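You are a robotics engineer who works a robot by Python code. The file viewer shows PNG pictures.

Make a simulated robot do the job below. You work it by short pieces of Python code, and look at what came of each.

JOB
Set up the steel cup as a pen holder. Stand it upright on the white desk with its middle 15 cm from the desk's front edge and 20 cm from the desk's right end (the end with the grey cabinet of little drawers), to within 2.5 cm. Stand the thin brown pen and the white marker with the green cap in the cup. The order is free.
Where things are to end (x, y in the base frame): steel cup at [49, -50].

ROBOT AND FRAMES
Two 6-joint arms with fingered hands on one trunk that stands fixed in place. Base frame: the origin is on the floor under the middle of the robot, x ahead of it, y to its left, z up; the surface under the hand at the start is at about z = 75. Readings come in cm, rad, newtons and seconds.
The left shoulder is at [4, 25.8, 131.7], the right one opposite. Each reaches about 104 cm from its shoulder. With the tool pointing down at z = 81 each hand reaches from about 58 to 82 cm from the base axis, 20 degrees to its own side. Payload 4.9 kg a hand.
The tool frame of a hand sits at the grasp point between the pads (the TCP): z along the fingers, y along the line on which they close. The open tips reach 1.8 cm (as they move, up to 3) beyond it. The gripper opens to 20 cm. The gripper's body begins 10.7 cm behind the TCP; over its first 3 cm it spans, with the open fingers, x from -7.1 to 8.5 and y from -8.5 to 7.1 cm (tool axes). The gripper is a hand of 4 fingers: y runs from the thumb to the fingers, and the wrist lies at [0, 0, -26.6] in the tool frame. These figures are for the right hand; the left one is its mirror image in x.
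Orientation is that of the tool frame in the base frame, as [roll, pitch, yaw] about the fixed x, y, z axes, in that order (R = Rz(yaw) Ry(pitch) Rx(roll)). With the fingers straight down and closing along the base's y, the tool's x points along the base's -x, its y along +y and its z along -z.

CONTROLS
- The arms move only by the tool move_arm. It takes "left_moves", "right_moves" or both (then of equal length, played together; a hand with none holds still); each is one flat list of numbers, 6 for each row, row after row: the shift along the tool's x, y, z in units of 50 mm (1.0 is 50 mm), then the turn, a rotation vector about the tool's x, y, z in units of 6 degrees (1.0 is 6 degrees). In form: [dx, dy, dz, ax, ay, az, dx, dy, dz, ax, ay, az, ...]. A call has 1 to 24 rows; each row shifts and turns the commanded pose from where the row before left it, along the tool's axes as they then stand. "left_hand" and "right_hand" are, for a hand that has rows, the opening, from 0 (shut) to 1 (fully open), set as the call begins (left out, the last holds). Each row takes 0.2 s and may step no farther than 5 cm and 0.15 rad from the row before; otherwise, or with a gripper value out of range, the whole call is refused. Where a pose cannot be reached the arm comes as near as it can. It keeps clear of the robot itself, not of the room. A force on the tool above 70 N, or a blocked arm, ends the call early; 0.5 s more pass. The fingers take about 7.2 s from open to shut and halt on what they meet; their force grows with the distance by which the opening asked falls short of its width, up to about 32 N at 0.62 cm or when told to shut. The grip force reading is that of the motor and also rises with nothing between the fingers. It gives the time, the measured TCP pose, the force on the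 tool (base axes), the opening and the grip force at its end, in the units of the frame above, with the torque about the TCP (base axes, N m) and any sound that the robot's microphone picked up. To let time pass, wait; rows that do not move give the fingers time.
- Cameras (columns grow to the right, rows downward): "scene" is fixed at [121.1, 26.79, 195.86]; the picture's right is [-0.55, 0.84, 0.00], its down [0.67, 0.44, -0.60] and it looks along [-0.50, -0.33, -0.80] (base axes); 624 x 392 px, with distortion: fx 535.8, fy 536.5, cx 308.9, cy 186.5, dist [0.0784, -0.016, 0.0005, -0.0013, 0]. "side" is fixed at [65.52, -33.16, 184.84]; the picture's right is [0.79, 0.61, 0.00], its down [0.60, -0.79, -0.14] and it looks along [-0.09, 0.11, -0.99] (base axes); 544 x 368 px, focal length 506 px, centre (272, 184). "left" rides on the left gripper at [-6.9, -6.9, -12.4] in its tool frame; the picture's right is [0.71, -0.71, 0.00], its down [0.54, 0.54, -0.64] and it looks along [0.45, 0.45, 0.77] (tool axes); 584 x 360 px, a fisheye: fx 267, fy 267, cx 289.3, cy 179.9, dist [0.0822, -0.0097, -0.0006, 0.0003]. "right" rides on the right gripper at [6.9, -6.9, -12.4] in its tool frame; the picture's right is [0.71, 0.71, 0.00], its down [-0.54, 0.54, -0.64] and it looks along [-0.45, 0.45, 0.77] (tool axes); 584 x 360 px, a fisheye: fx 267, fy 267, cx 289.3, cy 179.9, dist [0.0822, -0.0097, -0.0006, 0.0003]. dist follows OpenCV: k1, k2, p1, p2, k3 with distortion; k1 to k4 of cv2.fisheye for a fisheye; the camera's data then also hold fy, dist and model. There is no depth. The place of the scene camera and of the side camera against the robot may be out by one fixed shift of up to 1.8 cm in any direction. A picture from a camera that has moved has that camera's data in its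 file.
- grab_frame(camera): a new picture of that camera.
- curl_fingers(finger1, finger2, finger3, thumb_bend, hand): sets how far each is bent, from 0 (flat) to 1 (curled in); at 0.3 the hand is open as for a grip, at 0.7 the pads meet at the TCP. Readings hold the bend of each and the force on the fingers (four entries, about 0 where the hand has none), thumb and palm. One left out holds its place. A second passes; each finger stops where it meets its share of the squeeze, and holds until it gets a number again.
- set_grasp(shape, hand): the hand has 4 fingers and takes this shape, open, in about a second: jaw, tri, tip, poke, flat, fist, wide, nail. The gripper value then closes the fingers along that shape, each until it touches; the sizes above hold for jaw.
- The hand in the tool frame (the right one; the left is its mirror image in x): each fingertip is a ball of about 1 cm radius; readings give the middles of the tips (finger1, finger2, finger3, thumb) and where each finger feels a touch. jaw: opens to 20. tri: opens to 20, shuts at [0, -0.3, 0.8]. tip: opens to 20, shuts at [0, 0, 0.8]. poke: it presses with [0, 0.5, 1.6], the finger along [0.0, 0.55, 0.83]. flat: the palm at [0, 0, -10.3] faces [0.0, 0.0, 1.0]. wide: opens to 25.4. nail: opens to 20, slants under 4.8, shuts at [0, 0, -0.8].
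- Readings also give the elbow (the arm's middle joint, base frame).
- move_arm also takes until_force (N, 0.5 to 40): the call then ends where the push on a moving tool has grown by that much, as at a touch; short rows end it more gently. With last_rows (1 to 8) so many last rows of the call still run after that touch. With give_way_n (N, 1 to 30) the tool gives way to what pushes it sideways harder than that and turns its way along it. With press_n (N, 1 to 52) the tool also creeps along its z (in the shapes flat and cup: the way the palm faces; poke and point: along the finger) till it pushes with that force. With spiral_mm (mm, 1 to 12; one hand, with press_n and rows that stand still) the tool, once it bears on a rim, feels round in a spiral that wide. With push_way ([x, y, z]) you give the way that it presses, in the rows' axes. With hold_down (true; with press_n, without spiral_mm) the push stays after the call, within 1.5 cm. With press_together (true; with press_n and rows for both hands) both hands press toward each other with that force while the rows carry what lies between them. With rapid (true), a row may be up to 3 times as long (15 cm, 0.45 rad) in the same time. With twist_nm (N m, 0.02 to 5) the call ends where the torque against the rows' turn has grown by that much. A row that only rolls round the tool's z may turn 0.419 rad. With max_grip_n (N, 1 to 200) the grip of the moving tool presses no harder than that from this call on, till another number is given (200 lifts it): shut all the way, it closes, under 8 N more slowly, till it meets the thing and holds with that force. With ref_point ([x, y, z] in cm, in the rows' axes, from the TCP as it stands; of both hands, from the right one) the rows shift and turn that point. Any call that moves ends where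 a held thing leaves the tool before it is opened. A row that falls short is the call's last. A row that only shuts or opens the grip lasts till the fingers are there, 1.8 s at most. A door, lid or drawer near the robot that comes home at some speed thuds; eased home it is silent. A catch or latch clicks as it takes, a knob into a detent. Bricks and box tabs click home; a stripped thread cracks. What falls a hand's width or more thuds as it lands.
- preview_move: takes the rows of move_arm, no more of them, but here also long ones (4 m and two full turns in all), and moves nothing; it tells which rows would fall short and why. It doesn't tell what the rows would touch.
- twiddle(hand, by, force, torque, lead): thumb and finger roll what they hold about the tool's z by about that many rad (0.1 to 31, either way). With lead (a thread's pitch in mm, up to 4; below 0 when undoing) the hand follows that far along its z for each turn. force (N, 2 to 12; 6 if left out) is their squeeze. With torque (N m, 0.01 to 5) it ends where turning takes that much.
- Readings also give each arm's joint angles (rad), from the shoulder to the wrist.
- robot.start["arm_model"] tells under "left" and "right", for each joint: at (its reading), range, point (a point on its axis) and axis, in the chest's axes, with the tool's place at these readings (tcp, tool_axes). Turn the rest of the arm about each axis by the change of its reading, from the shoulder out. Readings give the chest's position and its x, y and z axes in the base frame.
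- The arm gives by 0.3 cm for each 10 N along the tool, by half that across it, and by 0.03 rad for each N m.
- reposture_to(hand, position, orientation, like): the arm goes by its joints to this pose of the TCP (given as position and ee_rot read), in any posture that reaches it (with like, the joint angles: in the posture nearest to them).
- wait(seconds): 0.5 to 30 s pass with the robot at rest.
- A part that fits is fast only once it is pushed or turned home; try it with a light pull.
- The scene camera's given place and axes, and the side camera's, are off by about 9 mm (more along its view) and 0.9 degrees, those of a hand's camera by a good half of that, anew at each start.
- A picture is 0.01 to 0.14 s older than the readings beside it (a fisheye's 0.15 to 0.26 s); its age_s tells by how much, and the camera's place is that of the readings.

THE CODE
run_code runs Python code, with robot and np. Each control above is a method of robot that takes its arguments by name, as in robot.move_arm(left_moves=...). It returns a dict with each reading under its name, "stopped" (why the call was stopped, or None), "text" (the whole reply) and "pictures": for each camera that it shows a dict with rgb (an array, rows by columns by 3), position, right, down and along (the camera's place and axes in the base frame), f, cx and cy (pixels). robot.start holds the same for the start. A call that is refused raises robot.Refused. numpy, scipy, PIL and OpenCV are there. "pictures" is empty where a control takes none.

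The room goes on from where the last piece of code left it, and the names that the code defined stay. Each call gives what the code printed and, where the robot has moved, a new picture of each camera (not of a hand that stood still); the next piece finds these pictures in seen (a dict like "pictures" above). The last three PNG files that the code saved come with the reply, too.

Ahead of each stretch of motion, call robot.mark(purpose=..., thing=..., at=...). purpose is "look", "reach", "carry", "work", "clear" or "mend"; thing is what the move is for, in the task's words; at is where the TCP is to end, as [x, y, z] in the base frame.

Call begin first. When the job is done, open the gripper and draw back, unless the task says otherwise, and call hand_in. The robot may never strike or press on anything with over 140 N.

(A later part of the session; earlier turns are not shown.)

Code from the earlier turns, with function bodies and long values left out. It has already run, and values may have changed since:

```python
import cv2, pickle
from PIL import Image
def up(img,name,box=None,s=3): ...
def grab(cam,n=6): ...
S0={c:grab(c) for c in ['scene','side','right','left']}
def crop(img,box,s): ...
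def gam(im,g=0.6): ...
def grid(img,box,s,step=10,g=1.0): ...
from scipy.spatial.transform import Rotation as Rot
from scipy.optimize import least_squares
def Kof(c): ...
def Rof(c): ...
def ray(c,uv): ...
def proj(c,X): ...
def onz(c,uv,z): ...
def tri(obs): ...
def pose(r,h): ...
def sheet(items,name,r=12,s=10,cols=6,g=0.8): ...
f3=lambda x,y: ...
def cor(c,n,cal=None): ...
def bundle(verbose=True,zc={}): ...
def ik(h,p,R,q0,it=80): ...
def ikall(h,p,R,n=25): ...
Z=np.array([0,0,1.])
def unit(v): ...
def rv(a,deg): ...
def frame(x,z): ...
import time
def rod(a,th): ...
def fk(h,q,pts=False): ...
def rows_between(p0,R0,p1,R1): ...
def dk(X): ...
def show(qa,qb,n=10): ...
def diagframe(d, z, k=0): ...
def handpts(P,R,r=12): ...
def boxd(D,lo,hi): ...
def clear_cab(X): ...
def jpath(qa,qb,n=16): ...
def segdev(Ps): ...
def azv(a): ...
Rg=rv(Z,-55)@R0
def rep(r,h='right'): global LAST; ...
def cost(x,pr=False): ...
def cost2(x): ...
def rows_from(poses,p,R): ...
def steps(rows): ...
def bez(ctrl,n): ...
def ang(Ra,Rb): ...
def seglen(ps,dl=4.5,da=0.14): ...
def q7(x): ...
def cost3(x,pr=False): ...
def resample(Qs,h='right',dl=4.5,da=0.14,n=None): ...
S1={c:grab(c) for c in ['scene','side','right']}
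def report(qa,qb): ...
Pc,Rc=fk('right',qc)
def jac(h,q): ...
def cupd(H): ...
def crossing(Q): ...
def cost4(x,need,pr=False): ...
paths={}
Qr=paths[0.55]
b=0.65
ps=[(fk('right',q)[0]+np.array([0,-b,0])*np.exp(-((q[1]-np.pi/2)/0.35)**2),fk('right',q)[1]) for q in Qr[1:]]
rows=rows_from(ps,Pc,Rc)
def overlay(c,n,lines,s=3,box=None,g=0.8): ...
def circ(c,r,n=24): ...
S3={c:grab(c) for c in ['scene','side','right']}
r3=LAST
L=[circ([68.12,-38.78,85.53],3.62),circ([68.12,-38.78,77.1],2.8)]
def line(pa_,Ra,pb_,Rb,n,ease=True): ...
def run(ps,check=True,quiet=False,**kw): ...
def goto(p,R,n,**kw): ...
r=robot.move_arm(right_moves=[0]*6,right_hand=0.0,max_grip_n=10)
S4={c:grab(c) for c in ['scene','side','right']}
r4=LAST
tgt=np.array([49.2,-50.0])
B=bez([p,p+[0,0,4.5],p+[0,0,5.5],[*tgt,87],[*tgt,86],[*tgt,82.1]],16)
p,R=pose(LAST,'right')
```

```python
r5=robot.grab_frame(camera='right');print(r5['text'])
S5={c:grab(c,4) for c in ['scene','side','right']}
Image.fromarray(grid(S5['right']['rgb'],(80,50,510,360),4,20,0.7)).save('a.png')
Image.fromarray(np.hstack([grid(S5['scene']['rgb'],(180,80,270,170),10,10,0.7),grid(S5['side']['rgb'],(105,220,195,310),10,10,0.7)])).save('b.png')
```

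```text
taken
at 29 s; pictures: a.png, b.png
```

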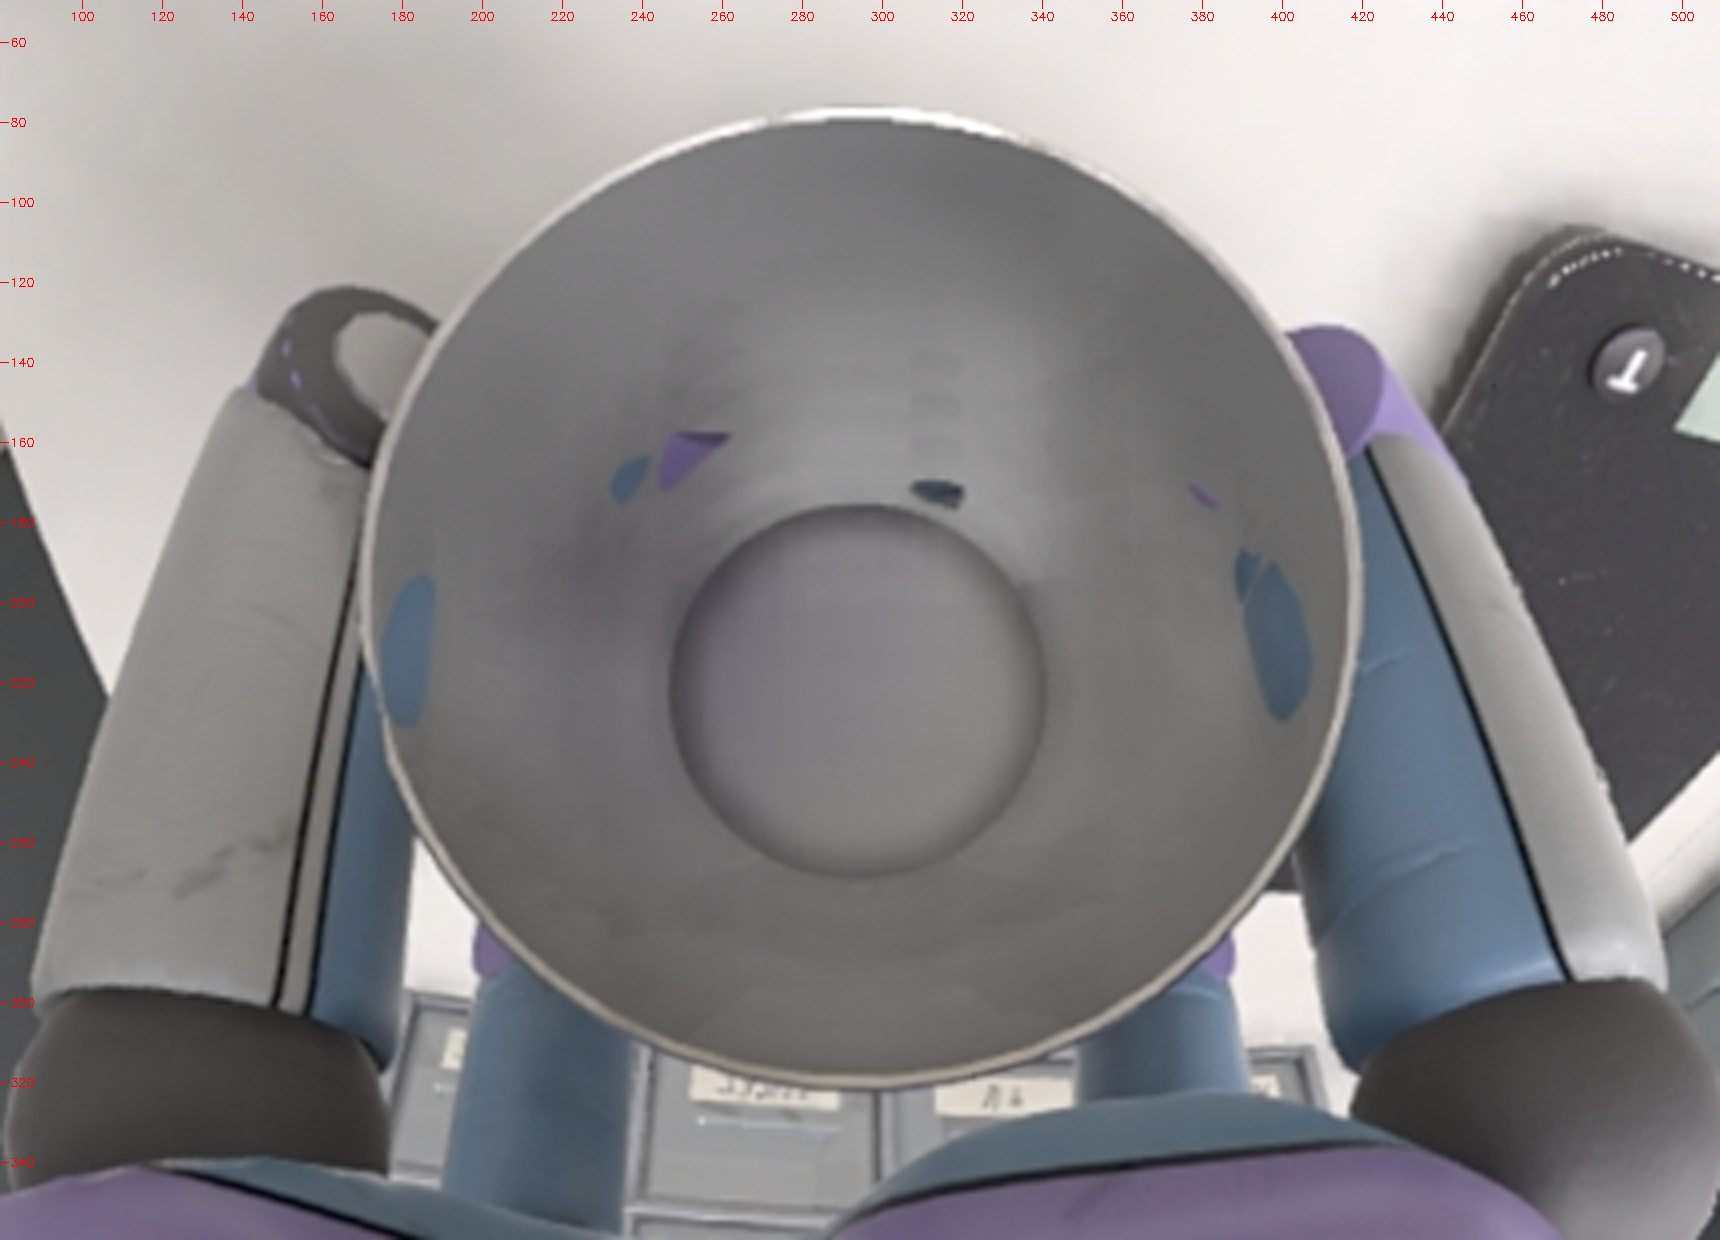

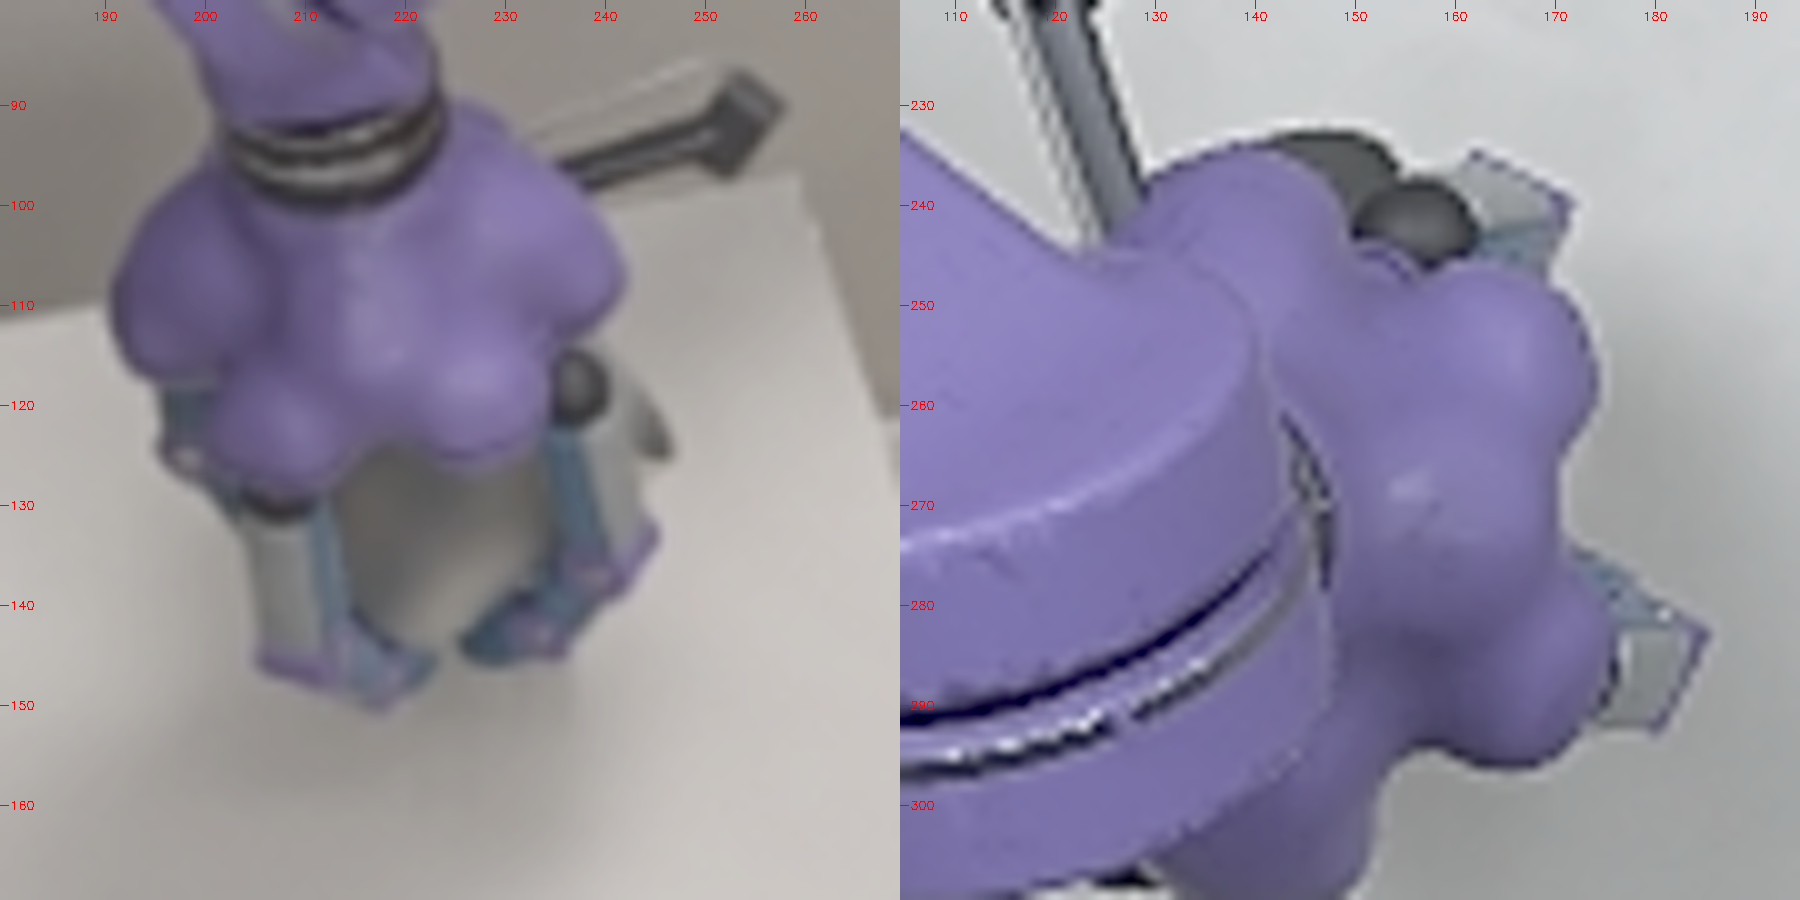

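```python
px=lambda L,o,s,dx=0:[((x-dx)/s+o[0]-0.5,y/s+o[1]-0.5) for x,y in L]
rim5=px([(865,105),(359,590),(1363,590),(860,1091),(440,322),(1285,335),(560,990),(1180,975),(388,770)],(80,50),4)
bot5=px([(668,695),(1047,690),(857,504),(857,881)],(80,50),4)
rim3=px([(827,460),(1211,455),(1018,291),(1020,625),(908,320),(1160,345),(890,582),(1140,585)],(200,20),4,640)
bot3=px([(1015,398),(910,328),(1122,330),(960,383),(1075,378)],(200,20),4,640)
rim1=px([(167,260),(473,200),(355,104),(280,358),(230,150),(410,313)],(220,0),4)
def cres(c,pts,cen,n,r):
    out=[]
    for uv in pts:
        o,d=ray(c,uv);X=o+d*((cen-o)@n)/(d@n);out.append(np.linalg.norm(X-cen)-r)
    return out
c1,c3,c5=[cor(S['right'],'right') for S in (S1,S3,S5)]
o=least_squares(lambda x:cres(c1,rim1,x[:3],Z,x[3])+cres(c3,rim3,x[:3],Z,x[3])+cres(c3,bot3,x[:3]-Z*x[4],Z,2.66)+[0.5*(x[3]-3.56)],[68.2,-38.8,85.5,3.55,8.3]);print(o.x,o.fun)
def fitcup(c,rim,bot,c0,n0,Rr=3.53,Rb=2.66):
    f=lambda x:cres(c,rim,x[:3],unit(x[3:6]),Rr)+cres(c,bot,x[:3]-unit(x[3:6])*x[6],unit(x[3:6]),Rb)+[np.linalg.norm(x[3:6])-1,0.1*(x[6]-8.3)]
    o=least_squares(f,np.concatenate([c0,n0,[8.3]]));print(o.fun,'H',o.x[6]);return o.x[:3],unit(o.x[3:6])
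p5,R5=pose(LAST,'right')
cen,n=fitcup(c5,rim5,bot5,p5+R5@[3,-3,-8],R5@unit([0.4,-0.4,-0.8]))
print('rim',cen,'axis',n,'tilt',np.degrees(np.arccos(n[2])),'base',cen-8.5*n)
ct,nt=R5.T@(cen-p5),R5.T@n;bt=ct-8.5*nt
print('tool',ct,nt,bt)
for T in (LAST['right_fingertips'],LAST['right_touch']):
    D=np.array(T)-bt;print(D@nt,np.linalg.norm(D-np.outer(D@nt,nt),axis=1))
```

```text
[ 68.   -38.65  86.25   3.46   8.15] [-0.    0.03  0.06 -0.03  0.05  0.06 -0.04 -0.04 -0.04  0.04 -0.01 -0.05 -0.   -0.03  0.02  0.03  0.06 -0.01 -0.07 -0.05]
[ 0.   -0.02 -0.    0.02  0.01 -0.01 -0.01 -0.01  0.    0.    0.    0.01  0.01 -0.   -0.03] H 7.993610798671812
rim [ 44.66 -46.94  87.47] axis [-0.71  0.43  0.56] tilt 55.691608834509985 base [ 50.67 -50.57  82.68]
tool [ 3.96 -3.86 -6.79] [ 0.57 -0.6  -0.56] [-0.92  1.21 -2.03]
[ 0.95 -1.09 -1.03  1.31] [3.67 2.29 2.59 4.33]
[ 7.18 -0.38 -0.19  3.6 ] [3.22 2.23 2.53 3.23]
at 29 s; pictures: none, as the robot has not moved
```

```python
def toolcam(S,r):
    c=cor(S['right'],'right');R=Rof(S['right']);
    Rn=np.array([[0.7071,0.7071,0],[-0.5417,0.5417,-0.6428],[-0.4545,0.4545,0.766]]).T
    d=dict(S['right']);d['position']=np.array([6.85,-6.85,-12.4]);d['right'],d['down'],d['along']=Rn.T
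    p,Rt=pose(r,'right');print(Rt.T@(S['right']['position']-p))
    return cor(d,'right')
TC=toolcam(S0,robot.start);toolcam(S3,r3);toolcam(S4,r4);toolcam(S5,LAST)
Image.fromarray(grid(S3['right']['rgb'],(60,50,530,360),4,20,0.7)).save('a.png')
Image.fromarray(grid(S4['right']['rgb'],(60,50,530,360),4,20,0.7)).save('b.png')
```

```text
[  6.84  -7.05 -12.4 ]
[  6.86  -7.02 -12.37]
[  6.97  -6.88 -12.45]
[  7.    -6.91 -12.37]
at 29 s; pictures: a.png, b.png
```

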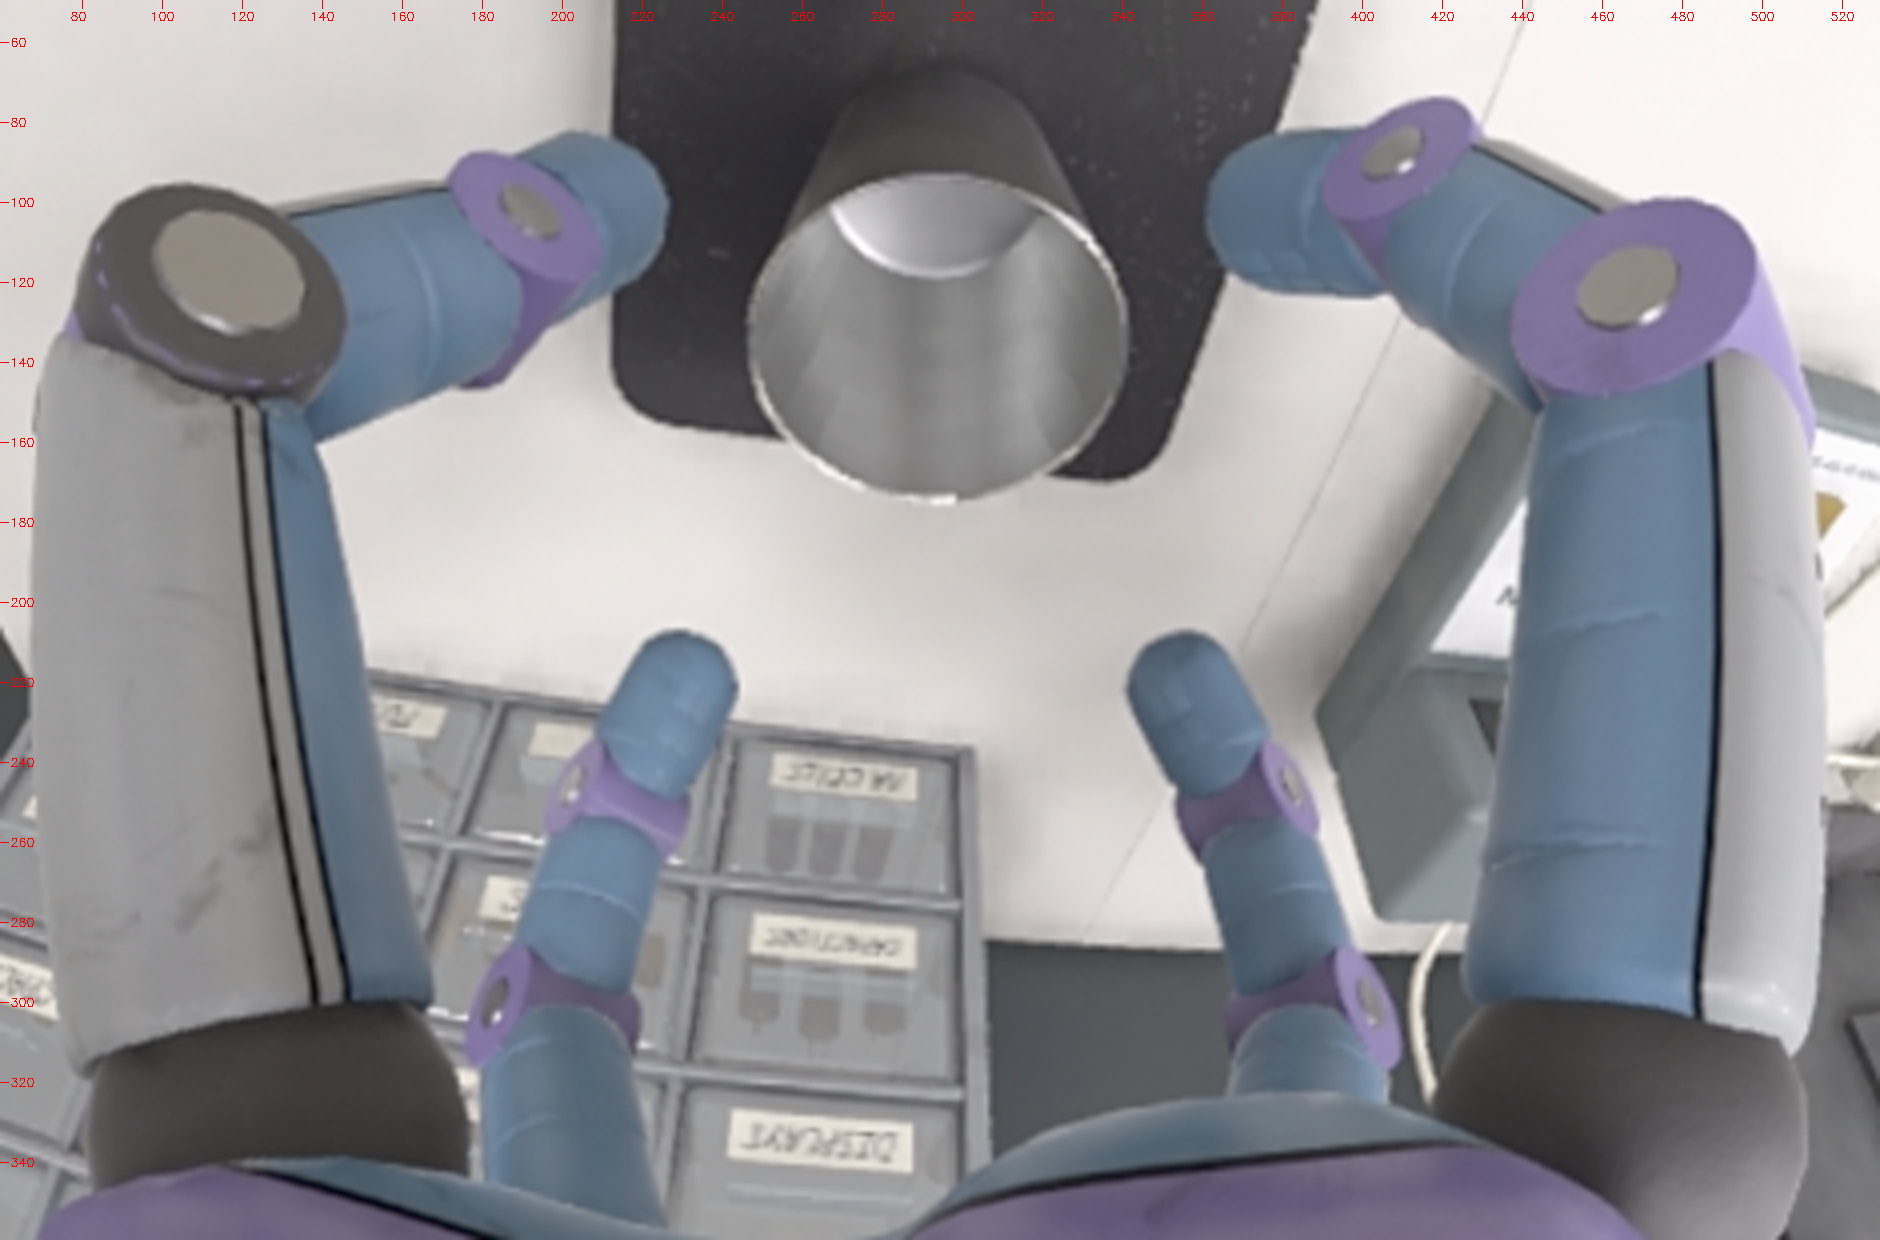

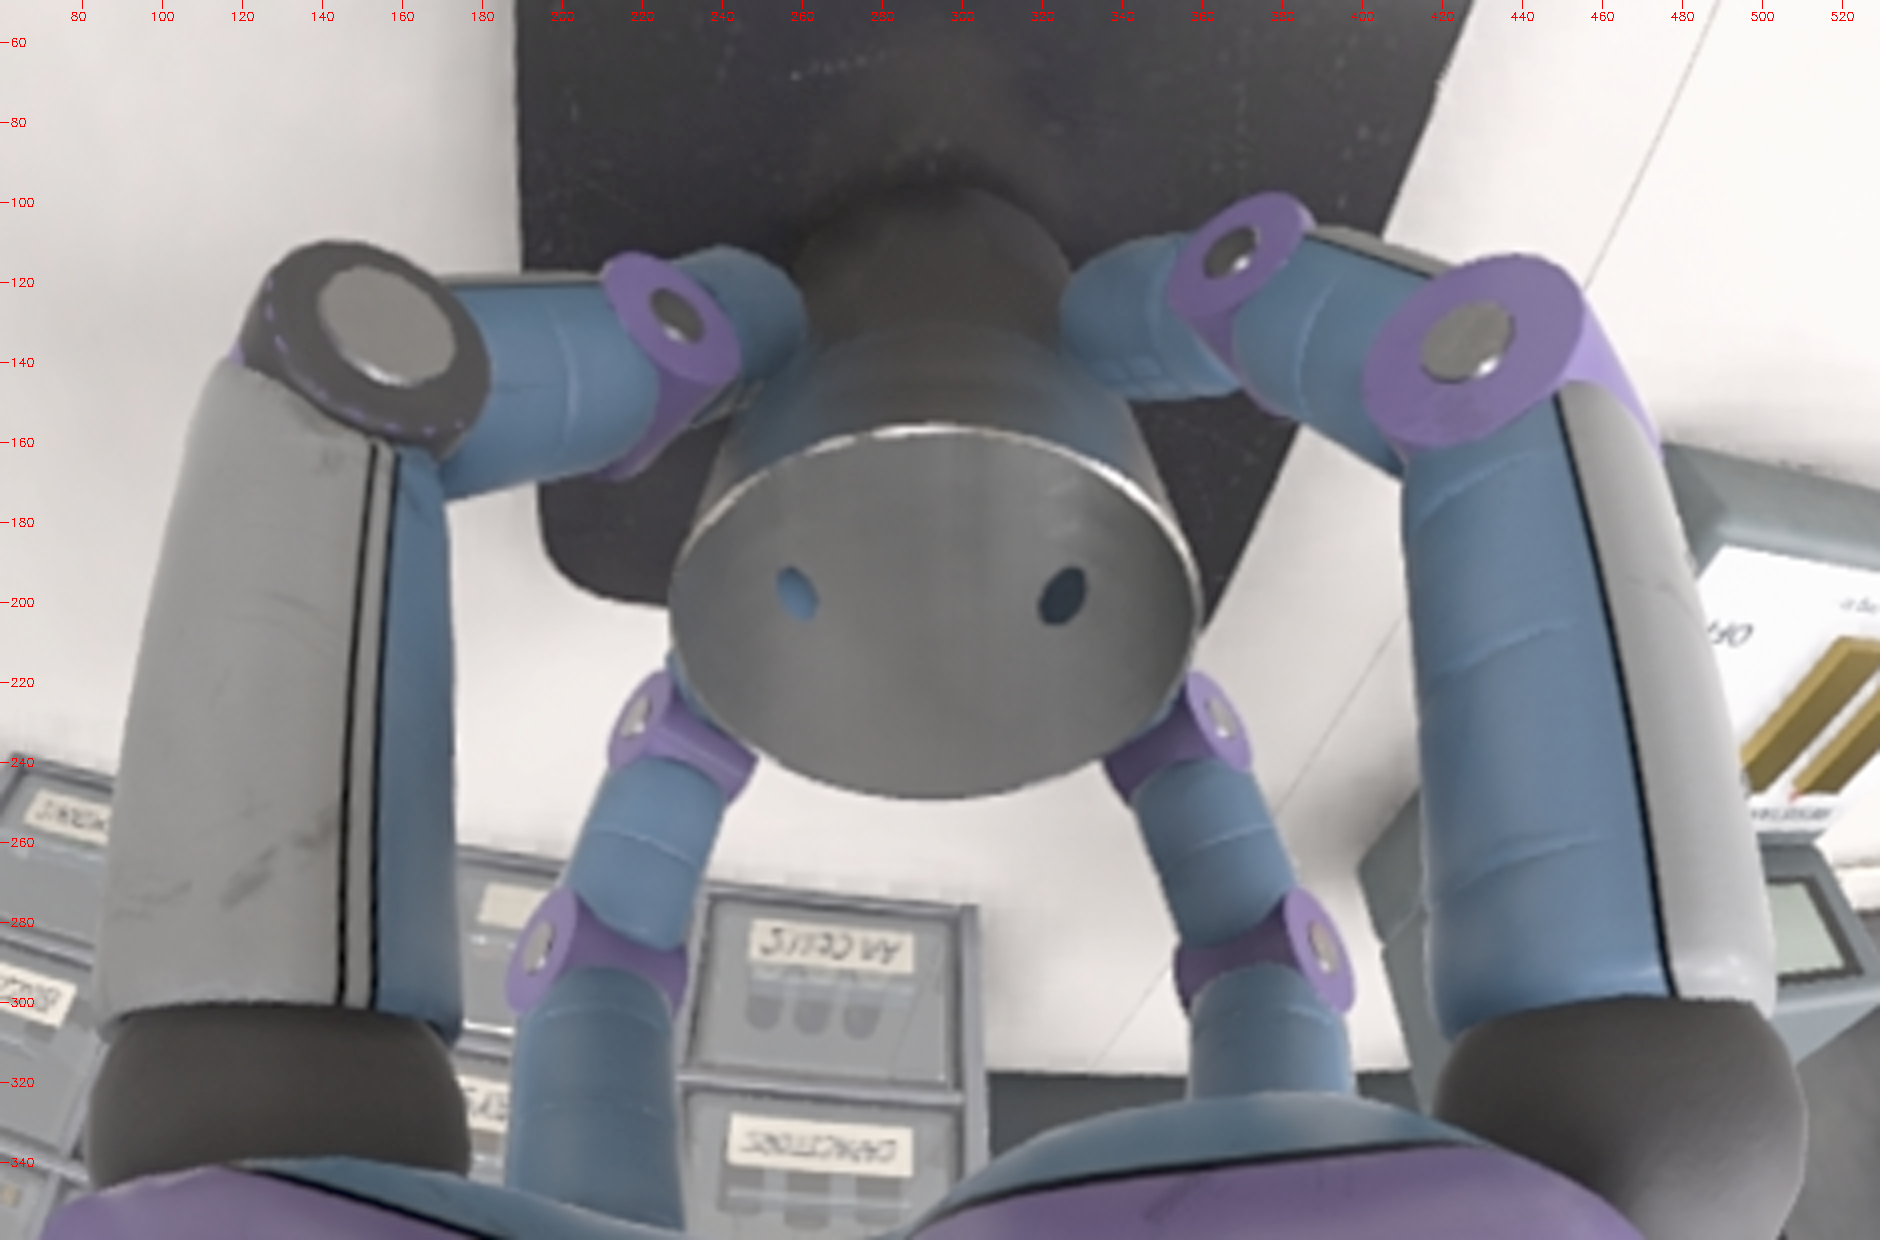

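```python
Rn=np.array([[0.7071,0.7071,0],[-0.5417,0.5417,-0.6428],[-0.4545,0.4545,0.766]]).T
TC0=dict(S0['right']);TC0['position']=np.array([6.92,-6.92,-12.4]);TC0['right'],TC0['down'],TC0['along']=Rn.T;TC=cor(TC0,'right')
def onpl(c,uv,ax,v): o,d=ray(c,uv);return o+d*(v-o[ax])/d[ax]
g=lambda x,y:px([(x,y)],(60,50),4)[0]
J={0.3:{'f1':[f3(1455,352),f3(1371,172)],'th':[f3(324,348),f3(391,167)],'f2':[f3(1220,922),f3(1200,795)],'f3':[f3(540,920),f3(556,795)]},
0.48:{'f1':[g(1628,287),g(1394,153)],'th':[g(230,272),g(530,213)],'f2':[g(1369,1002),g(1291,783)],'f3':[g(494,1001),g(570,782)]},
0.58:{'f1':[g(1467,341),g(1232,253)],'th':[g(388,324),g(677,315)],'f2':[g(1322,946),g(1218,717)],'f3':[g(538,946),g(637,715)]}}
for b in J:
    for f,(ax,v) in {'f1':(1,-1.25),'f2':(0,1.25),'f3':(1,-1.25),'th':(0,1.3)}.items():
        A=onpl(TC,J[b][f][0],ax,v*(1.3 if f=='th' else 1.05));B_=onpl(TC,J[b][f][1],ax,v*0.92);print(b,f,A,B_,np.linalg.norm(A-B_))
rim4=[g(668,605),g(1203,605),g(935,421),g(935,800),g(760,466),g(1110,468),g(760,752),g(1105,757)]
o=least_squares(lambda x:cres(TC,rim4,x[:3],unit([x[3],x[4],-1]),3.5),[0,0,-3,0,0]);print(o.x,o.fun)
```

```text
0.3 f1 [ 9.08 -1.31 -6.04] [10.37 -1.15 -2.21] 4.04902916673175
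0.3 f2 [ 1.31  8.56 -6.04] [ 1.15 10.06 -2.23] 4.094960139915506
0.3 f3 [-8.18 -1.31 -6.04] [-9.66 -1.15 -2.35] 3.9750582237525296
0.3 th [ 1.69 -8.87 -6.26] [  1.2  -10.34  -2.09] 4.451065455696839
0.48 f1 [ 8.61 -1.31 -5.73] [ 8.02 -1.15 -1.79] 3.9874833052046696
0.48 f2 [ 1.31  8.1  -5.68] [ 1.15  7.75 -1.57] 4.131228276938009
0.48 f3 [-7.91 -1.31 -5.67] [-7.52 -1.15 -1.62] 4.067227980988878
0.48 th [ 1.69 -8.64 -6.09] [ 1.2  -7.11 -2.08] 4.321325273335322
0.58 f1 [ 7.37 -1.31 -5.14] [ 5.95 -1.15 -1.35] 4.052032928708435
0.58 f2 [ 1.31  6.81 -5.12] [ 1.15  5.47 -1.35] 3.9991511658666616
0.58 f3 [-6.76 -1.31 -5.09] [-5.55 -1.15 -1.24] 4.0410362667260324
0.58 th [ 1.69 -7.52 -5.53] [ 1.2  -5.17 -1.89] 4.363534971452711
[ 0.04  0.04 -2.54 -0.01 -0.02] [-0.    0.01 -0.    0.01  0.   -0.   -0.   -0.01]
at 29 s; pictures: none, as the robot has not moved
```

```python
RH=[1,1.75,4.0,6.55,11]
PIPr=[5.3,5.8,7.0,8.3,8.7];PIPz=[-4.65,-4.75,-5.1,-5.7,-6.0];DIPr=[3.1,3.8,5.7,7.8,10.1];DIPz=[-1.1,-1.15,-1.35,-1.7,-2.2]
ts=np.array([0.3,0.5,0.7,0.85,1,1.25,1.5,1.75,2,2.33,2.66,3]);rad=np.interp(ts,[0,1,2,3],[1.15,1.15,1.05,0.92])
W=np.array([np.interp(ts,[0,1,2,3],e) for e in np.eye(4)])
def chain(rho):
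    r=np.stack([4.6+0*rho,np.interp(rho,RH,PIPr),np.interp(rho,RH,DIPr),rho],-1)@W
    z=np.stack([-11.5+0*rho,np.interp(rho,RH,PIPz),np.interp(rho,RH,DIPz),np.interp(rho,[1.7,2.3,3.0],[0.35,0.5,0.8])],-1)@W
    return r,z
def sim(al,mu,th0,dA,dB,gap,rmax=5.2,T=4.0,dt=2e-4,track=True,rA0=2.3):
    N=len(al);al=np.radians(al);ca,sa=np.cos(al)[:,None],np.sin(al)[:,None]
    def fing(t):
        rA=np.minimum(rmax,rA0+1.4*np.maximum(0,t-0.2-dA));rB=np.minimum(rmax,1.75+1.4*np.maximum(0,t-0.2-dB))
        a,za=chain(rA);b,zb=chain(rB);u=np.hstack([a,-b])*0.7071;l=np.abs(u);z=np.hstack([za,zb])
        X=u*ca+z*sa;Y=u*sa-z*ca
        return X,Y,l
    rr=np.hstack([rad,rad]);Hend=gap-(fing(99)[1]-rr).min(1)
    def F(t):
        X,Y,l=fing(t);H=gap-(Y-rr).min(1) if track else Hend
        return X,Y+H[:,None],l,H
    X,Y,L,H=F(0);t0=np.radians(th0);u0=0-2.75*np.cos(t0)+3.8*np.sin(t0);z0=0.1-2.75*np.sin(t0)-3.8*np.cos(t0)
    x=u0*ca[:,0]+z0*sa[:,0];y=u0*sa[:,0]-z0*ca[:,0]+H;th=t0-al;vx=np.zeros(N);vy=vx.copy();w=vx.copy()
    k=2e4;cd=120;sp=np.zeros_like(X);sg=np.zeros((N,4));cr=np.array([2.75,-2.75,3.5,-3.5]);ch=np.array([-3.8,-3.8,4.7,4.7]);land=np.full(N,np.nan);mx=np.zeros(N)
    for i in range(int(T/dt)):
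        if i%25==0:
            X,Y,L,H=F(i*dt);X2,Y2,L2,_=F((i+25)*dt);VX,VY,VL=(X2-X)/25/dt,(Y2-Y)/25/dt,(L2-L)/25/dt
        else: X=X+VX*dt;Y=Y+VY*dt;L=L+VL*dt
        c,s=np.cos(th)[:,None],np.sin(th)[:,None];dx,dy=X-x[:,None],Y-y[:,None]
        a=dx*c-dy*s;h=dx*s+dy*c;r=np.hypot(a,L);d1=r-(2.75+0.088*np.clip(h+3.8,0,8.5));d2=np.maximum(-3.8-h,h-4.7)
        e1_,e2_=np.maximum(d1,1e-6),np.maximum(d2,0);d=np.hypot(e1_,e2_);na=e1_/d*a/r;nl=e1_/d*L/r;nh=e2_/d*np.sign(h)
        nx=na*c+nh*s;ny=-na*s+nh*c;pen=np.minimum(rr-d,0.02+5*i*dt);qx,qy=dx-d*nx,dy-d*ny
        rx=vx[:,None]+w[:,None]*qy-VX;ry=vy[:,None]-w[:,None]*qx-VY;rl=-VL;vn=rx*nx+ry*ny+rl*nl
        Fn=np.where(pen>0,np.maximum(0,k*pen+cd*vn),0)*2;tx,ty,tl=rx-vn*nx,ry-vn*ny,rl-vn*nl;f=mu[:,None]*Fn/np.sqrt(tx**2+ty**2+tl**2+0.3**2);f=np.minimum(f,800)
        fx=-Fn*nx-f*tx;fy=-Fn*ny-f*ty
        gx,gy=cr*c+ch*s,-cr*s+ch*c;pg=-(y[:,None]+gy);ux=vx[:,None]+w[:,None]*gy;uy=vy[:,None]-w[:,None]*gx
        Gn=np.where(pg>0,np.maximum(0,5e4*pg-400*uy),0);Gt=-np.minimum(0.5*Gn/np.sqrt(ux**2+0.09),800)*ux
        dmp=100 if i*dt<0.15 else 0
        vx+=dt*(fx.sum(1)+Gt.sum(1)-dmp*vx);vy+=dt*(fy.sum(1)+Gn.sum(1)-981-dmp*vy);w+=dt*(((qy*fx-qx*fy).sum(1)+(gy*Gt-gx*Gn).sum(1))/11.5-dmp*w)
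        x+=dt*vx;y+=dt*vy;th+=dt*w
        land=np.where(np.isnan(land)&(pg.max(1)>0),np.degrees(th),land);mx=np.where(np.isnan(land),0,np.maximum(mx,np.abs(np.degrees(th))))
    return land,mx,np.degrees(th),x,H
import itertools
cases=np.array(list(itertools.product([0,15,25,35,45,55,65],[(0,0),(1.2,0),(0,1.2)].__len__()*[0] and [0,1,2],[0.3,1.0],[48,56])),float)
dA=np.where(cases[:,1]==1,1.5,0);dB=np.where(cases[:,1]==2,1.5,0)
t0=time.time();out=sim(cases[:,0],cases[:,2],cases[:,3],dA,dB,0.3,T=4.3);print(time.time()-t0)
O=np.array(out).T
for i in range(0,len(cases),4): print(cases[i,:2],'land',O[i:i+4,0].round(),'max',O[i:i+4,1].round(),'end',O[i:i+4,2].round(),'x',O[i:i+4,3].round(1),'H',O[i,4].round(1))
```

```text
5.318030595779419
[0. 0.] land [50. 50. 47. 62.] max [85. 85. 85. 91.] end [85. 85. 85. 85.] x [3.5 3.5 3.9 4.1] H 2.0
[0. 1.] land [50. 50. 47. 50.] max [85. 85. 85. 86.] end [85. 85. 85. 85.] x [3.5 3.5 3.9 3.9] H 2.0
[0. 2.] land [65. 65. 57. 62.] max [85. 85. 85. 91.] end [85. 85. 85. 85.] x [3.6 3.6 3.9 4.1] H 2.0
[15.  0.] land [42. 42. 37. 37.] max [62. 62. 60. 60.] end [62. 62. 60. 60.] x [2.2 2.2 2.4 2.5] H 2.9
[15.  1.] land [31. 31. 17. 17.] max [31. 31. 17. 17.] end [0. 0. 0. 0.] x [-2.1 -2.1 -1.  -1. ] H 2.9
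[15.  2.] land [52. 69. 51. 60.] max [70. 73. 70. 70.] end [60. 62. 60. 61.] x [2.5 2.2 2.6 2.4] H 2.9
[25.  0.] land [37. 37. 39. 39.] max [45. 45. 47. 47.] end [45. 45. 45. 45.] x [1.3 1.3 1.3 1.3] H 3.5
[25.  1.] land [18. 18. 10. 10.] max [18. 18. 10. 10.] end [0. 0. 0. 0.] x [-1.8 -1.8 -1.  -1. ] H 3.5
[25.  2.] land [45. 53. 50. 53.] max [52. 53. 54. 53.] end [40. 47. 41. 43.] x [1.6 1.1 1.6 1.4] H 3.5
[35.  0.] land [28. 28. 35. 35.] max [28. 28. 35. 35.] end [-0. -0.  0.  0.] x [-1.1 -1.1 -1.8 -1.8] H 4.0
[35.  1.] land [8. 7. 5. 5.] max [ 8.  9. 10. 10.] end [0. 0. 0. 0.] x [-1.3 -1.3 -1.  -1. ] H 4.0
[35.  2.] land [22. 50. 21. 29.] max [22. 50. 21. 29.] end [-0. 48. -0.  0.] x [-0.1 -1.4  0.1 -0.9] H 4.0
[45.  0.] land [15. 15. 13. 12.] max [15. 15. 13. 12.] end [-0. -0.  0. -0.] x [-0.6 -0.6  0.   0.2] H 4.4
[45.  1.] land [-0. -0. -3. -2.] max [0. 0. 3. 2.] end [ 0.  0. -0.  0.] x [-1.1 -1.1 -0.8 -0.8] H 4.4
[45.  2.] land [ 10.  69. -28.  43.] max [10. 85. 33. 43.] end [-0. 85. -0. 41.] x [ 0.1 -3.4 -2.8 -1.8] H 4.4
[55.  0.] land [ 20. -38. -38. -39.] max [20. 38. 38. 39.] end [  0. -36.  -0. -38.] x [-4.9 -5.3 -3.1 -5.1] H 4.7
[55.  1.] land [-0.  1. -8. -2.] max [0. 1. 9. 3.] end [-0. -0. -0. -0.] x [-2.3 -2.3 -1.8 -2.2] H 4.7
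[55.  2.] land [-37.  45. -37.  37.] max [37. 53. 37. 37.] end [-0. 53. -0.  0.] x [-3.2 -2.1 -3.1 -4.7] H 4.7
[65.  0.] land [13. 13.  2.  9.] max [13. 13.  2.  9.] end [-0. -0.  0. -0.] x [-4.8 -4.9 -4.3 -4.4] H 5.0
[65.  1.] land [-7. -4. -4. -5.] max [7. 4. 4. 5.] end [-0.  0.  0.  0.] x [-2.1 -2.5 -2.3 -2.2] H 5.0
[65.  2.] land [-50.  -0. -50. -29.] max [50.  0. 50. 39.] end [-48.  -0. -48.   0.] x [-5.6 -5.6 -5.7 -4.4] H 5.0
at 29 s; pictures: none, as the robot has not moved
```

```python
cases=np.array(list(itertools.product([30,36,42,48,54],[0.3,1.0],[48,56])),float);N=len(cases)
for rm in (3.6,4.2,4.8):
    O=np.array(sim(cases[:,0],cases[:,1],cases[:,2],np.full(N,200.),np.zeros(N),0.3,rmax=rm,T=3.2,track=False)).T
    for i in range(0,N,4): print(rm,cases[i,0],'land',O[i:i+4,0].round(),'max',O[i:i+4,1].round(),'end',O[i:i+4,2].round(),'x',O[i:i+4,3].round(1),'H',O[i,4].round(1))
def lean(t,psi): return -Z*np.cos(np.radians(t))+azv(psi)*np.sin(np.radians(t))
def trace(ps,h='right',q=None):
    q=np.array(LAST[h+'_joint angles']) if q is None else q;out=[]
    for P_,R_ in ps:
        q,e=ik(h,P_,R_,q);out.append(np.append(q,e))
    return np.array(out)
Rl=diagframe(-Z,lean(42,-85),1)
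ps=line(*pose(LAST,'right'),np.array([49.3,-50.9,80.8]),Rl,24);print(trace(ps),steps(rows_from(ps,*pose(LAST,'right'))))
print([round(float(np.degrees(np.arccos((R_@nt)[2])))) for _,R_ in ps])
```

```text
3.6 30.0 land [nan nan nan nan] max [0. 0. 0. 0.] end [52. 53. 52. 53.] x [-1.9 -1.7 -1.9 -1.6] H 3.2
3.6 36.0 land [nan nan nan nan] max [0. 0. 0. 0.] end [47. 47. 47. 47.] x [-2.5 -2.2 -2.5 -2.2] H 3.4
3.6 42.0 land [nan nan nan nan] max [0. 0. 0. 0.] end [41. 42. 41. 42.] x [-3.  -2.7 -3.  -2.7] H 3.5
3.6 48.0 land [nan nan nan nan] max [0. 0. 0. 0.] end [36. 36. 36. 36.] x [-3.4 -3.2 -3.4 -3.2] H 3.6
3.6 54.0 land [nan nan nan nan] max [0. 0. 0. 0.] end [30. 31. 30. 31.] x [-3.9 -3.7 -3.9 -3.7] H 3.7
4.2 30.0 land [nan nan nan nan] max [0. 0. 0. 0.] end [52. 53. 52. 53.] x [-1.9 -1.7 -1.9 -1.6] H 3.4
4.2 36.0 land [nan nan nan nan] max [0. 0. 0. 0.] end [47. 47. 47. 47.] x [-2.5 -2.2 -2.5 -2.2] H 3.6
4.2 42.0 land [nan nan nan nan] max [0. 0. 0. 0.] end [41. 42. 41. 42.] x [-3.  -2.7 -3.  -2.7] H 3.8
4.2 48.0 land [nan nan nan nan] max [0. 0. 0. 0.] end [36. 36. 36. 36.] x [-3.4 -3.2 -3.4 -3.2] H 4.0
4.2 54.0 land [nan nan nan nan] max [0. 0. 0. 0.] end [30. 31. 30. 31.] x [-3.9 -3.7 -3.9 -3.7] H 4.1
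4.8 30.0 land [nan nan nan nan] max [0. 0. 0. 0.] end [52. 53. 52. 53.] x [-1.9 -1.7 -1.9 -1.6] H 3.6
4.8 36.0 land [nan nan nan nan] max [0. 0. 0. 0.] end [47. 47. 47. 47.] x [-2.5 -2.2 -2.5 -2.2] H 3.9
4.8 42.0 land [nan nan nan nan] max [0. 0. 0. 0.] end [41. 42. 41. 42.] x [-3.  -2.7 -3.  -2.7] H 4.1
4.8 48.0 land [nan nan nan nan] max [0. 0. 0. 0.] end [36. 36. 36. 36.] x [-3.4 -3.2 -3.4 -3.2] H 4.3
4.8 54.0 land [nan nan nan nan] max [0. 0. 0. 0.] end [30. 31. 30. 31.] x [-3.9 -3.7 -3.9 -3.7] H 4.4
[[ 0.1   0.69  0.    1.65  1.45 -2.17  0.55  0.  ]
 [ 0.11  0.67  0.    1.64  1.45 -2.22  0.51  0.  ]
 [ 0.13  0.65  0.    1.63  1.44 -2.28  0.47  0.  ]
 [ 0.15  0.62  0.    1.62  1.43 -2.33  0.42  0.  ]
 [ 0.17  0.59  0.    1.6   1.42 -2.4   0.36  0.  ]
 [ 0.19  0.56  0.    1.59  1.4  -2.46  0.3   0.  ]
 [ 0.21  0.53  0.    1.58  1.37 -2.52  0.23  0.  ]
 [ 0.22  0.5   0.    1.57  1.33 -2.57  0.14  0.  ]
 [ 0.23  0.47  0.    1.57  1.28 -2.61  0.04  0.  ]
 [ 0.23  0.43  0.    1.57  1.22 -2.63 -0.07  0.  ]
 [ 0.24  0.4   0.    1.57  1.14 -2.64 -0.19  0.  ]
 [ 0.23  0.38  0.    1.57  1.05 -2.63 -0.34  0.  ]
 [ 0.22  0.35  0.    1.58  0.95 -2.6  -0.49  0.  ]
 [ 0.21  0.32  0.    1.59  0.85 -2.56 -0.65  0.  ]
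 [ 0.19  0.3   0.    1.61  0.74 -2.52 -0.81  0.  ]
 [ 0.18  0.28  0.    1.63  0.65 -2.46 -0.97  0.  ]
 [ 0.16  0.27  0.    1.65  0.55 -2.41 -1.12  0.  ]
 [ 0.13  0.25  0.    1.66  0.47 -2.35 -1.26  0.  ]
 [ 0.11  0.24  0.    1.68  0.4  -2.29 -1.39  0.  ]
 [ 0.09  0.23  0.    1.7   0.34 -2.24 -1.5   0.  ]
 [ 0.07  0.23  0.    1.72  0.29 -2.2  -1.6   0.  ]
 [ 0.05  0.23  0.    1.74  0.26 -2.15 -1.69  0.  ]
 [ 0.04  0.23  0.    1.75  0.23 -2.12 -1.76  0.  ]
 [ 0.02  0.22  0.    1.76  0.2  -2.09 -1.82  0.  ]] (np.float64(0.052476975001746834), np.float64(0.12357632510952524))
[55, 55, 54, 53, 51, 50, 48, 46, 44, 42, 39, 37, 34, 31, 28, 26, 23, 21, 19, 17, 16, 15, 14, 14]
at 29 s; pictures: none, as the robot has not moved
```

```python
print(onpl(TC,g(1620,1090),1,0),onpl(TC,g(1600,1010),1,0),onpl(TC,g(280,1100),0,0))
PERT={'b':0,'p':0}
def chain(rho):
    r=np.stack([5.3+PERT['b']+0*rho,np.interp(rho,RH,PIPr)+PERT['p'],np.interp(rho,RH,DIPr),rho],-1)@W
    z=np.stack([-11.5+0*rho,np.interp(rho,RH,PIPz),np.interp(rho,RH,DIPz),np.interp(rho,[1.7,2.3,3.0],[0.35,0.5,0.8])],-1)@W
    return r,z
cases=np.array(list(itertools.product([35,42,49,56],[0,0.5,1.0,1.6,2.4],[0.3,1.0],[-0.5,0.3],[-0.1,0.35])),float);N=len(cases)
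PERT['b']=cases[:,3];PERT['p']=cases[:,4]
O=np.array(sim(cases[:,0],cases[:,2],np.full(N,54.),cases[:,1],np.zeros(N),0.3,rmax=4.8,T=5.2,track=False)).T
for i in range(0,N,8): print(cases[i,:2],'land',O[i:i+8,0].round(),'end',O[i:i+8,2].round(),'x',O[i:i+8,3].mean().round(1),'H',O[i:i+8,4].mean().round(1))
```

```text
[  5.82   0.   -10.37] [ 5.87  0.   -9.84] [  0.    -5.68 -10.33]
[35.  0.] land [16. 16. 16. 16. 16. 21. 17. 21.] end [-0. -0. -0. -0.  0.  0. -0.  0.] x -0.5 H 3.8
[35.   0.5] land [19. 24. 19. 24. 24. nan 24. nan] end [ 0.  0.  0.  0.  2. 26.  8. 31.] x -0.4 H 3.8
[35.  1.] land [ 6. 24.  6. 24.  9. 24. 17. nan] end [ 0. 21.  0. 23.  0. 22.  0. 27.] x -0.2 H 3.8
[35.   1.6] land [ 5. 24.  3. 24.  6.  6.  5. 24.] end [ 0.  0.  0. 22.  0.  0.  0. 20.] x -0.4 H 3.8
[35.   2.4] land [ 5. 17.  3. 24.  6.  3.  4. 15.] end [ 0.  0.  0. 19.  0.  0.  0.  0.] x -0.6 H 3.8
[42.  0.] land [11. 11. 11. 11. 12. nan nan nan] end [ 0.  0.  0.  0.  0. 22. 18. 22.] x -0.1 H 4.1
[42.   0.5] land [11. nan 11. nan 12. nan 12. nan] end [ 0. 22.  0. 22.  0. 26.  0. 29.] x -0.2 H 4.1
[42.  1.] land [-0. nan 11. 35.  9. nan 12. nan] end [ 0. 28.  0. 29.  0. 21.  0. 24.] x -0.4 H 4.1
[42.   1.6] land [ -4.  nan  -5. -41.  -2.  12.  -7. -56.] end [  0.  22.   0. -85.   0.   0.   0. -85.] x -2.1 H 4.1
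[42.   2.4] land [ -4.  nan  -5.  nan  -2. -53.  -4.  nan] end [  0.  22.   0.  23.   0. -85.   0.  18.] x -0.9 H 4.1
[49.  0.] land [ nan  nan -34.  nan  nan -26.  nan -39.] end [ 13.  13. -50.  18.  18.   0.  22. -41.] x -2.0 H 4.3
[49.   0.5] land [ nan -25. -43. -40.  nan -33.  nan -35.] end [ 22.  -0. -59. -41.  17. -40.  19.   0.] x -3.1 H 4.3
[49.  1.] land [-41. -30. -44. -43.  nan -43.  nan -48.] end [-45.  -0. -62. -47.  10. -50.  14. -85.] x -4.0 H 4.3
[49.   1.6] land [-47. -30. -46. -31.   4. -46.  nan -47.] end [-46. -26. -85. -51.   0. -51.  15. -85.] x -4.3 H 4.3
[49.   2.4] land [-49. -31. -41. -35.  nan -53. -42. -53.] end [-47. -30. -60. -85.   9. -54. -58. -85.] x -4.9 H 4.3
[56.  0.] land [-35.  27. -43. -39. -37. -23. -45. -38.] end [  0.   0. -46.  -0.  -0.   0. -48. -46.] x -5.4 H 4.5
[56.   0.5] land [-39. -35. -40. -47. -45. -37. -53. -45.] end [-41.   0. -47. -50. -49.  -0. -60. -49.] x -5.3 H 4.5
[56.  1.] land [-35. -37. -28. -45. -37. -43. -35. -50.] end [-45.   0. -48. -51. -53. -45. -54. -53.] x -5.2 H 4.5
[56.   1.6] land [-33.   3.  -1. -25. -40. -33. -30. -35.] end [-47.   0.  -0. -51. -54. -49. -52. -58.] x -4.7 H 4.5
[56.   2.4] land [-36.   2.  -0.   0. -51. -33. -11. -37.] end [-49.  -0.  -0.  -0. -56. -48.  -0. -62.] x -3.9 H 4.5
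at 29 s; pictures: none, as the robot has not moved
```

```python
def chain(rho):
    r=np.stack([5.8+PERT['b']+0*rho,np.interp(rho,RH,PIPr)+PERT['p'],np.interp(rho,RH,DIPr),rho],-1)@W
    z=np.stack([-10.4+0*rho,np.interp(rho,RH,PIPz),np.interp(rho,RH,DIPz),np.interp(rho,[1.7,2.3,3.0],[0.35,0.5,0.8])],-1)@W
    return r,z
cases=np.array(list(itertools.product([20,25,30,35,39],[0,0.8,1.6,2.4],[0.3,1.0],[-0.6,0.0],[-0.2,0.25])),float);N=len(cases)
PERT['b']=cases[:,3];PERT['p']=cases[:,4]
O=np.array(sim(cases[:,0],cases[:,2],np.full(N,54.),cases[:,1],np.zeros(N),0.2,rmax=5.6,T=5.6,track=False)).T
for i in range(0,N,8): print(cases[i,:2],'land',O[i:i+8,0].round(),'end',O[i:i+8,2].round(),'x',O[i:i+8,3].mean().round(1),'H',O[i:i+8,4].mean().round(1))
```

```text
[20.  0.] land [39. 40. 39. 40. 39. 44. 40. 45.] end [66. 65. 66. 65. 66. 65. 65. 65.] x 2.3 H 3.2
[20.   0.8] land [26. 34. 26. 34. 13. 31. 16. 34.] end [-0. -0. -0. -0. -0.  0.  0. -0.] x -1.6 H 3.2
[20.   1.6] land [23. 25. 22. 25. 13. 11. 13. 12.] end [ 0. -0.  0.  0.  0.  0.  0.  0.] x -1.5 H 3.2
[20.   2.4] land [23. 25. 22. 24. 13. 11. 13. 11.] end [0. 0. 0. 0. 0. 0. 0. 0.] x -1.6 H 3.2
[25.  0.] land [34. 35. 34. 35. 38. 43. 39. 44.] end [-0. -0. -0. -0. 55. 57. 55. 57.] x 0.1 H 3.5
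[25.   0.8] land [17. 28. 17. 28. 12. 30. 16. 32.] end [-0. -0. -0. -0. -0. -0. -0. -0.] x -1.4 H 3.5
[25.   1.6] land [17. 19. 16. 18. 10.  7. 12.  8.] end [ 0. -0.  0. -0.  0.  0.  0. -0.] x -1.4 H 3.5
[25.   2.4] land [17. 20. 16. 19. 10.  7. 13.  8.] end [0. 0. 0. 0. 0. 0. 0. 0.] x -1.5 H 3.5
[30.  0.] land [28. 29. 28. 29. 36. 42. 37. 42.] end [-0. -0. -0. -0. 47. 50. 47. 50.] x 0.1 H 3.8
[30.   0.8] land [11. 22. 11. 22. 12. 28. 14. 30.] end [-0. -0. -0. -0. -0. -0. -0.  0.] x -1.4 H 3.8
[30.   1.6] land [11.  8. 10. 13.  8.  5. 10.  8.] end [ 0.  0.  0. -0.  0.  0.  0.  0.] x -1.3 H 3.8
[30.   2.4] land [11. 10. 10. 13.  8.  5. 10.  6.] end [0. 0. 0. 0. 0. 0. 0. 0.] x -1.4 H 3.8
[35.  0.] land [23. 24. 23. 24. 34. 41. 34. 40.] end [-0. -0. -0. -0.  0. 44.  0. 44.] x -0.6 H 4.0
[35.   0.8] land [ 5. 19.  5. 20.  8. 25. 11. 27.] end [-0. -0. -0. -0. -0.  0. -0.  0.] x -1.3 H 4.0
[35.   1.6] land [ 5. -2.  5.  8.  5.  4.  6.  7.] end [ 0.  0.  0. -0.  0. -0.  0. -0.] x -1.1 H 4.0
[35.   2.4] land [5. 5. 5. 6. 5. 3. 6. 4.] end [0. 0. 0. 0. 0. 0. 0. 0.] x -1.2 H 4.0
[39.  0.] land [21. 21. 21. 21. 32. 39. 32. 38.] end [-0. -0. -0. -0.  0. 39.  0. 39.] x -0.7 H 4.2
[39.   0.8] land [ 1. 22.  3. 23.  5. 22.  9. 24.] end [-0. -0.  0.  0. -0. -0. -0.  0.] x -1.3 H 4.2
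[39.   1.6] land [ 1.  5. -0.  7.  2.  2. -5.  6.] end [-0. -0.  0. -0.  0. -0. -0. -0.] x -0.9 H 4.2
[39.   2.4] land [ 1.  3.  0.  3.  2. -2. -4.  2.] end [-0.  0.  0.  0.  0.  0. -0.  0.] x -1.0 H 4.2
at 29 s; pictures: none, as the robot has not moved
```

```python
PERT['b']=0;PERT['p']=0
Rl=diagframe(-Z,lean(33,-88),1)
ps=line(*pose(LAST,'right'),np.array([49.25,-51.1,79.1]),Rl,24);T=trace(ps);print(T.min(0),T.max(0))
robot.mark(purpose='mend',thing='steel cup',at=[49.25,-51.1,79.1])
r=run(ps,max_grip_n=5)
S6={c:grab(c,3) for c in ['scene','side','right']}
Image.fromarray(grid(S6['right']['rgb'],(80,50,510,360),4,20,0.7)).save('a.png')
Image.fromarray(np.hstack([grid(S6['scene']['rgb'],(180,90,270,180),10,10,0.7),grid(S6['side']['rgb'],(125,220,215,310),10,10,0.7)])).save('b.png')
```

```text
[ 0.05  0.32  0.    1.58  0.5  -2.53 -1.69  0.  ] [ 0.21  0.7   0.    1.73  1.46 -2.16  0.54  0.01]
t 34.2 stopped None
  position [49.16, -51.0, 79.1]
  ee_rot [-2.708, -0.396, -2.412]
  contact_force [0.9, 0.2, -0.9]
  wrist_torque [-0.03, 0.04, -0.01]
  width 3.53
  grasp_force 4.6
  bend [0.68, 0.68, 0.67, 0.62]
  finger forces [4.6, 0.1, 0.1, 0.0, 4.5, 0.0]
  fingertips [[1.94, 0.25, 0.5], [0.01, 1.85, 0.48], [-1.85, -0.02, 0.5], [-0.01, -2.51, 0.59]]
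  joint angles [0.049, 0.318, 0.0, 1.73, 0.492, -2.171, -1.693]
  right_touch [[5.5, -0.67, -6.2], None, None, [0.85, -5.78, -6.95]]
  right joints allow a turn about the tool's z of [4.712, -1.222]
at 34 s; pictures: scene, right, side, a.png, b.png
```

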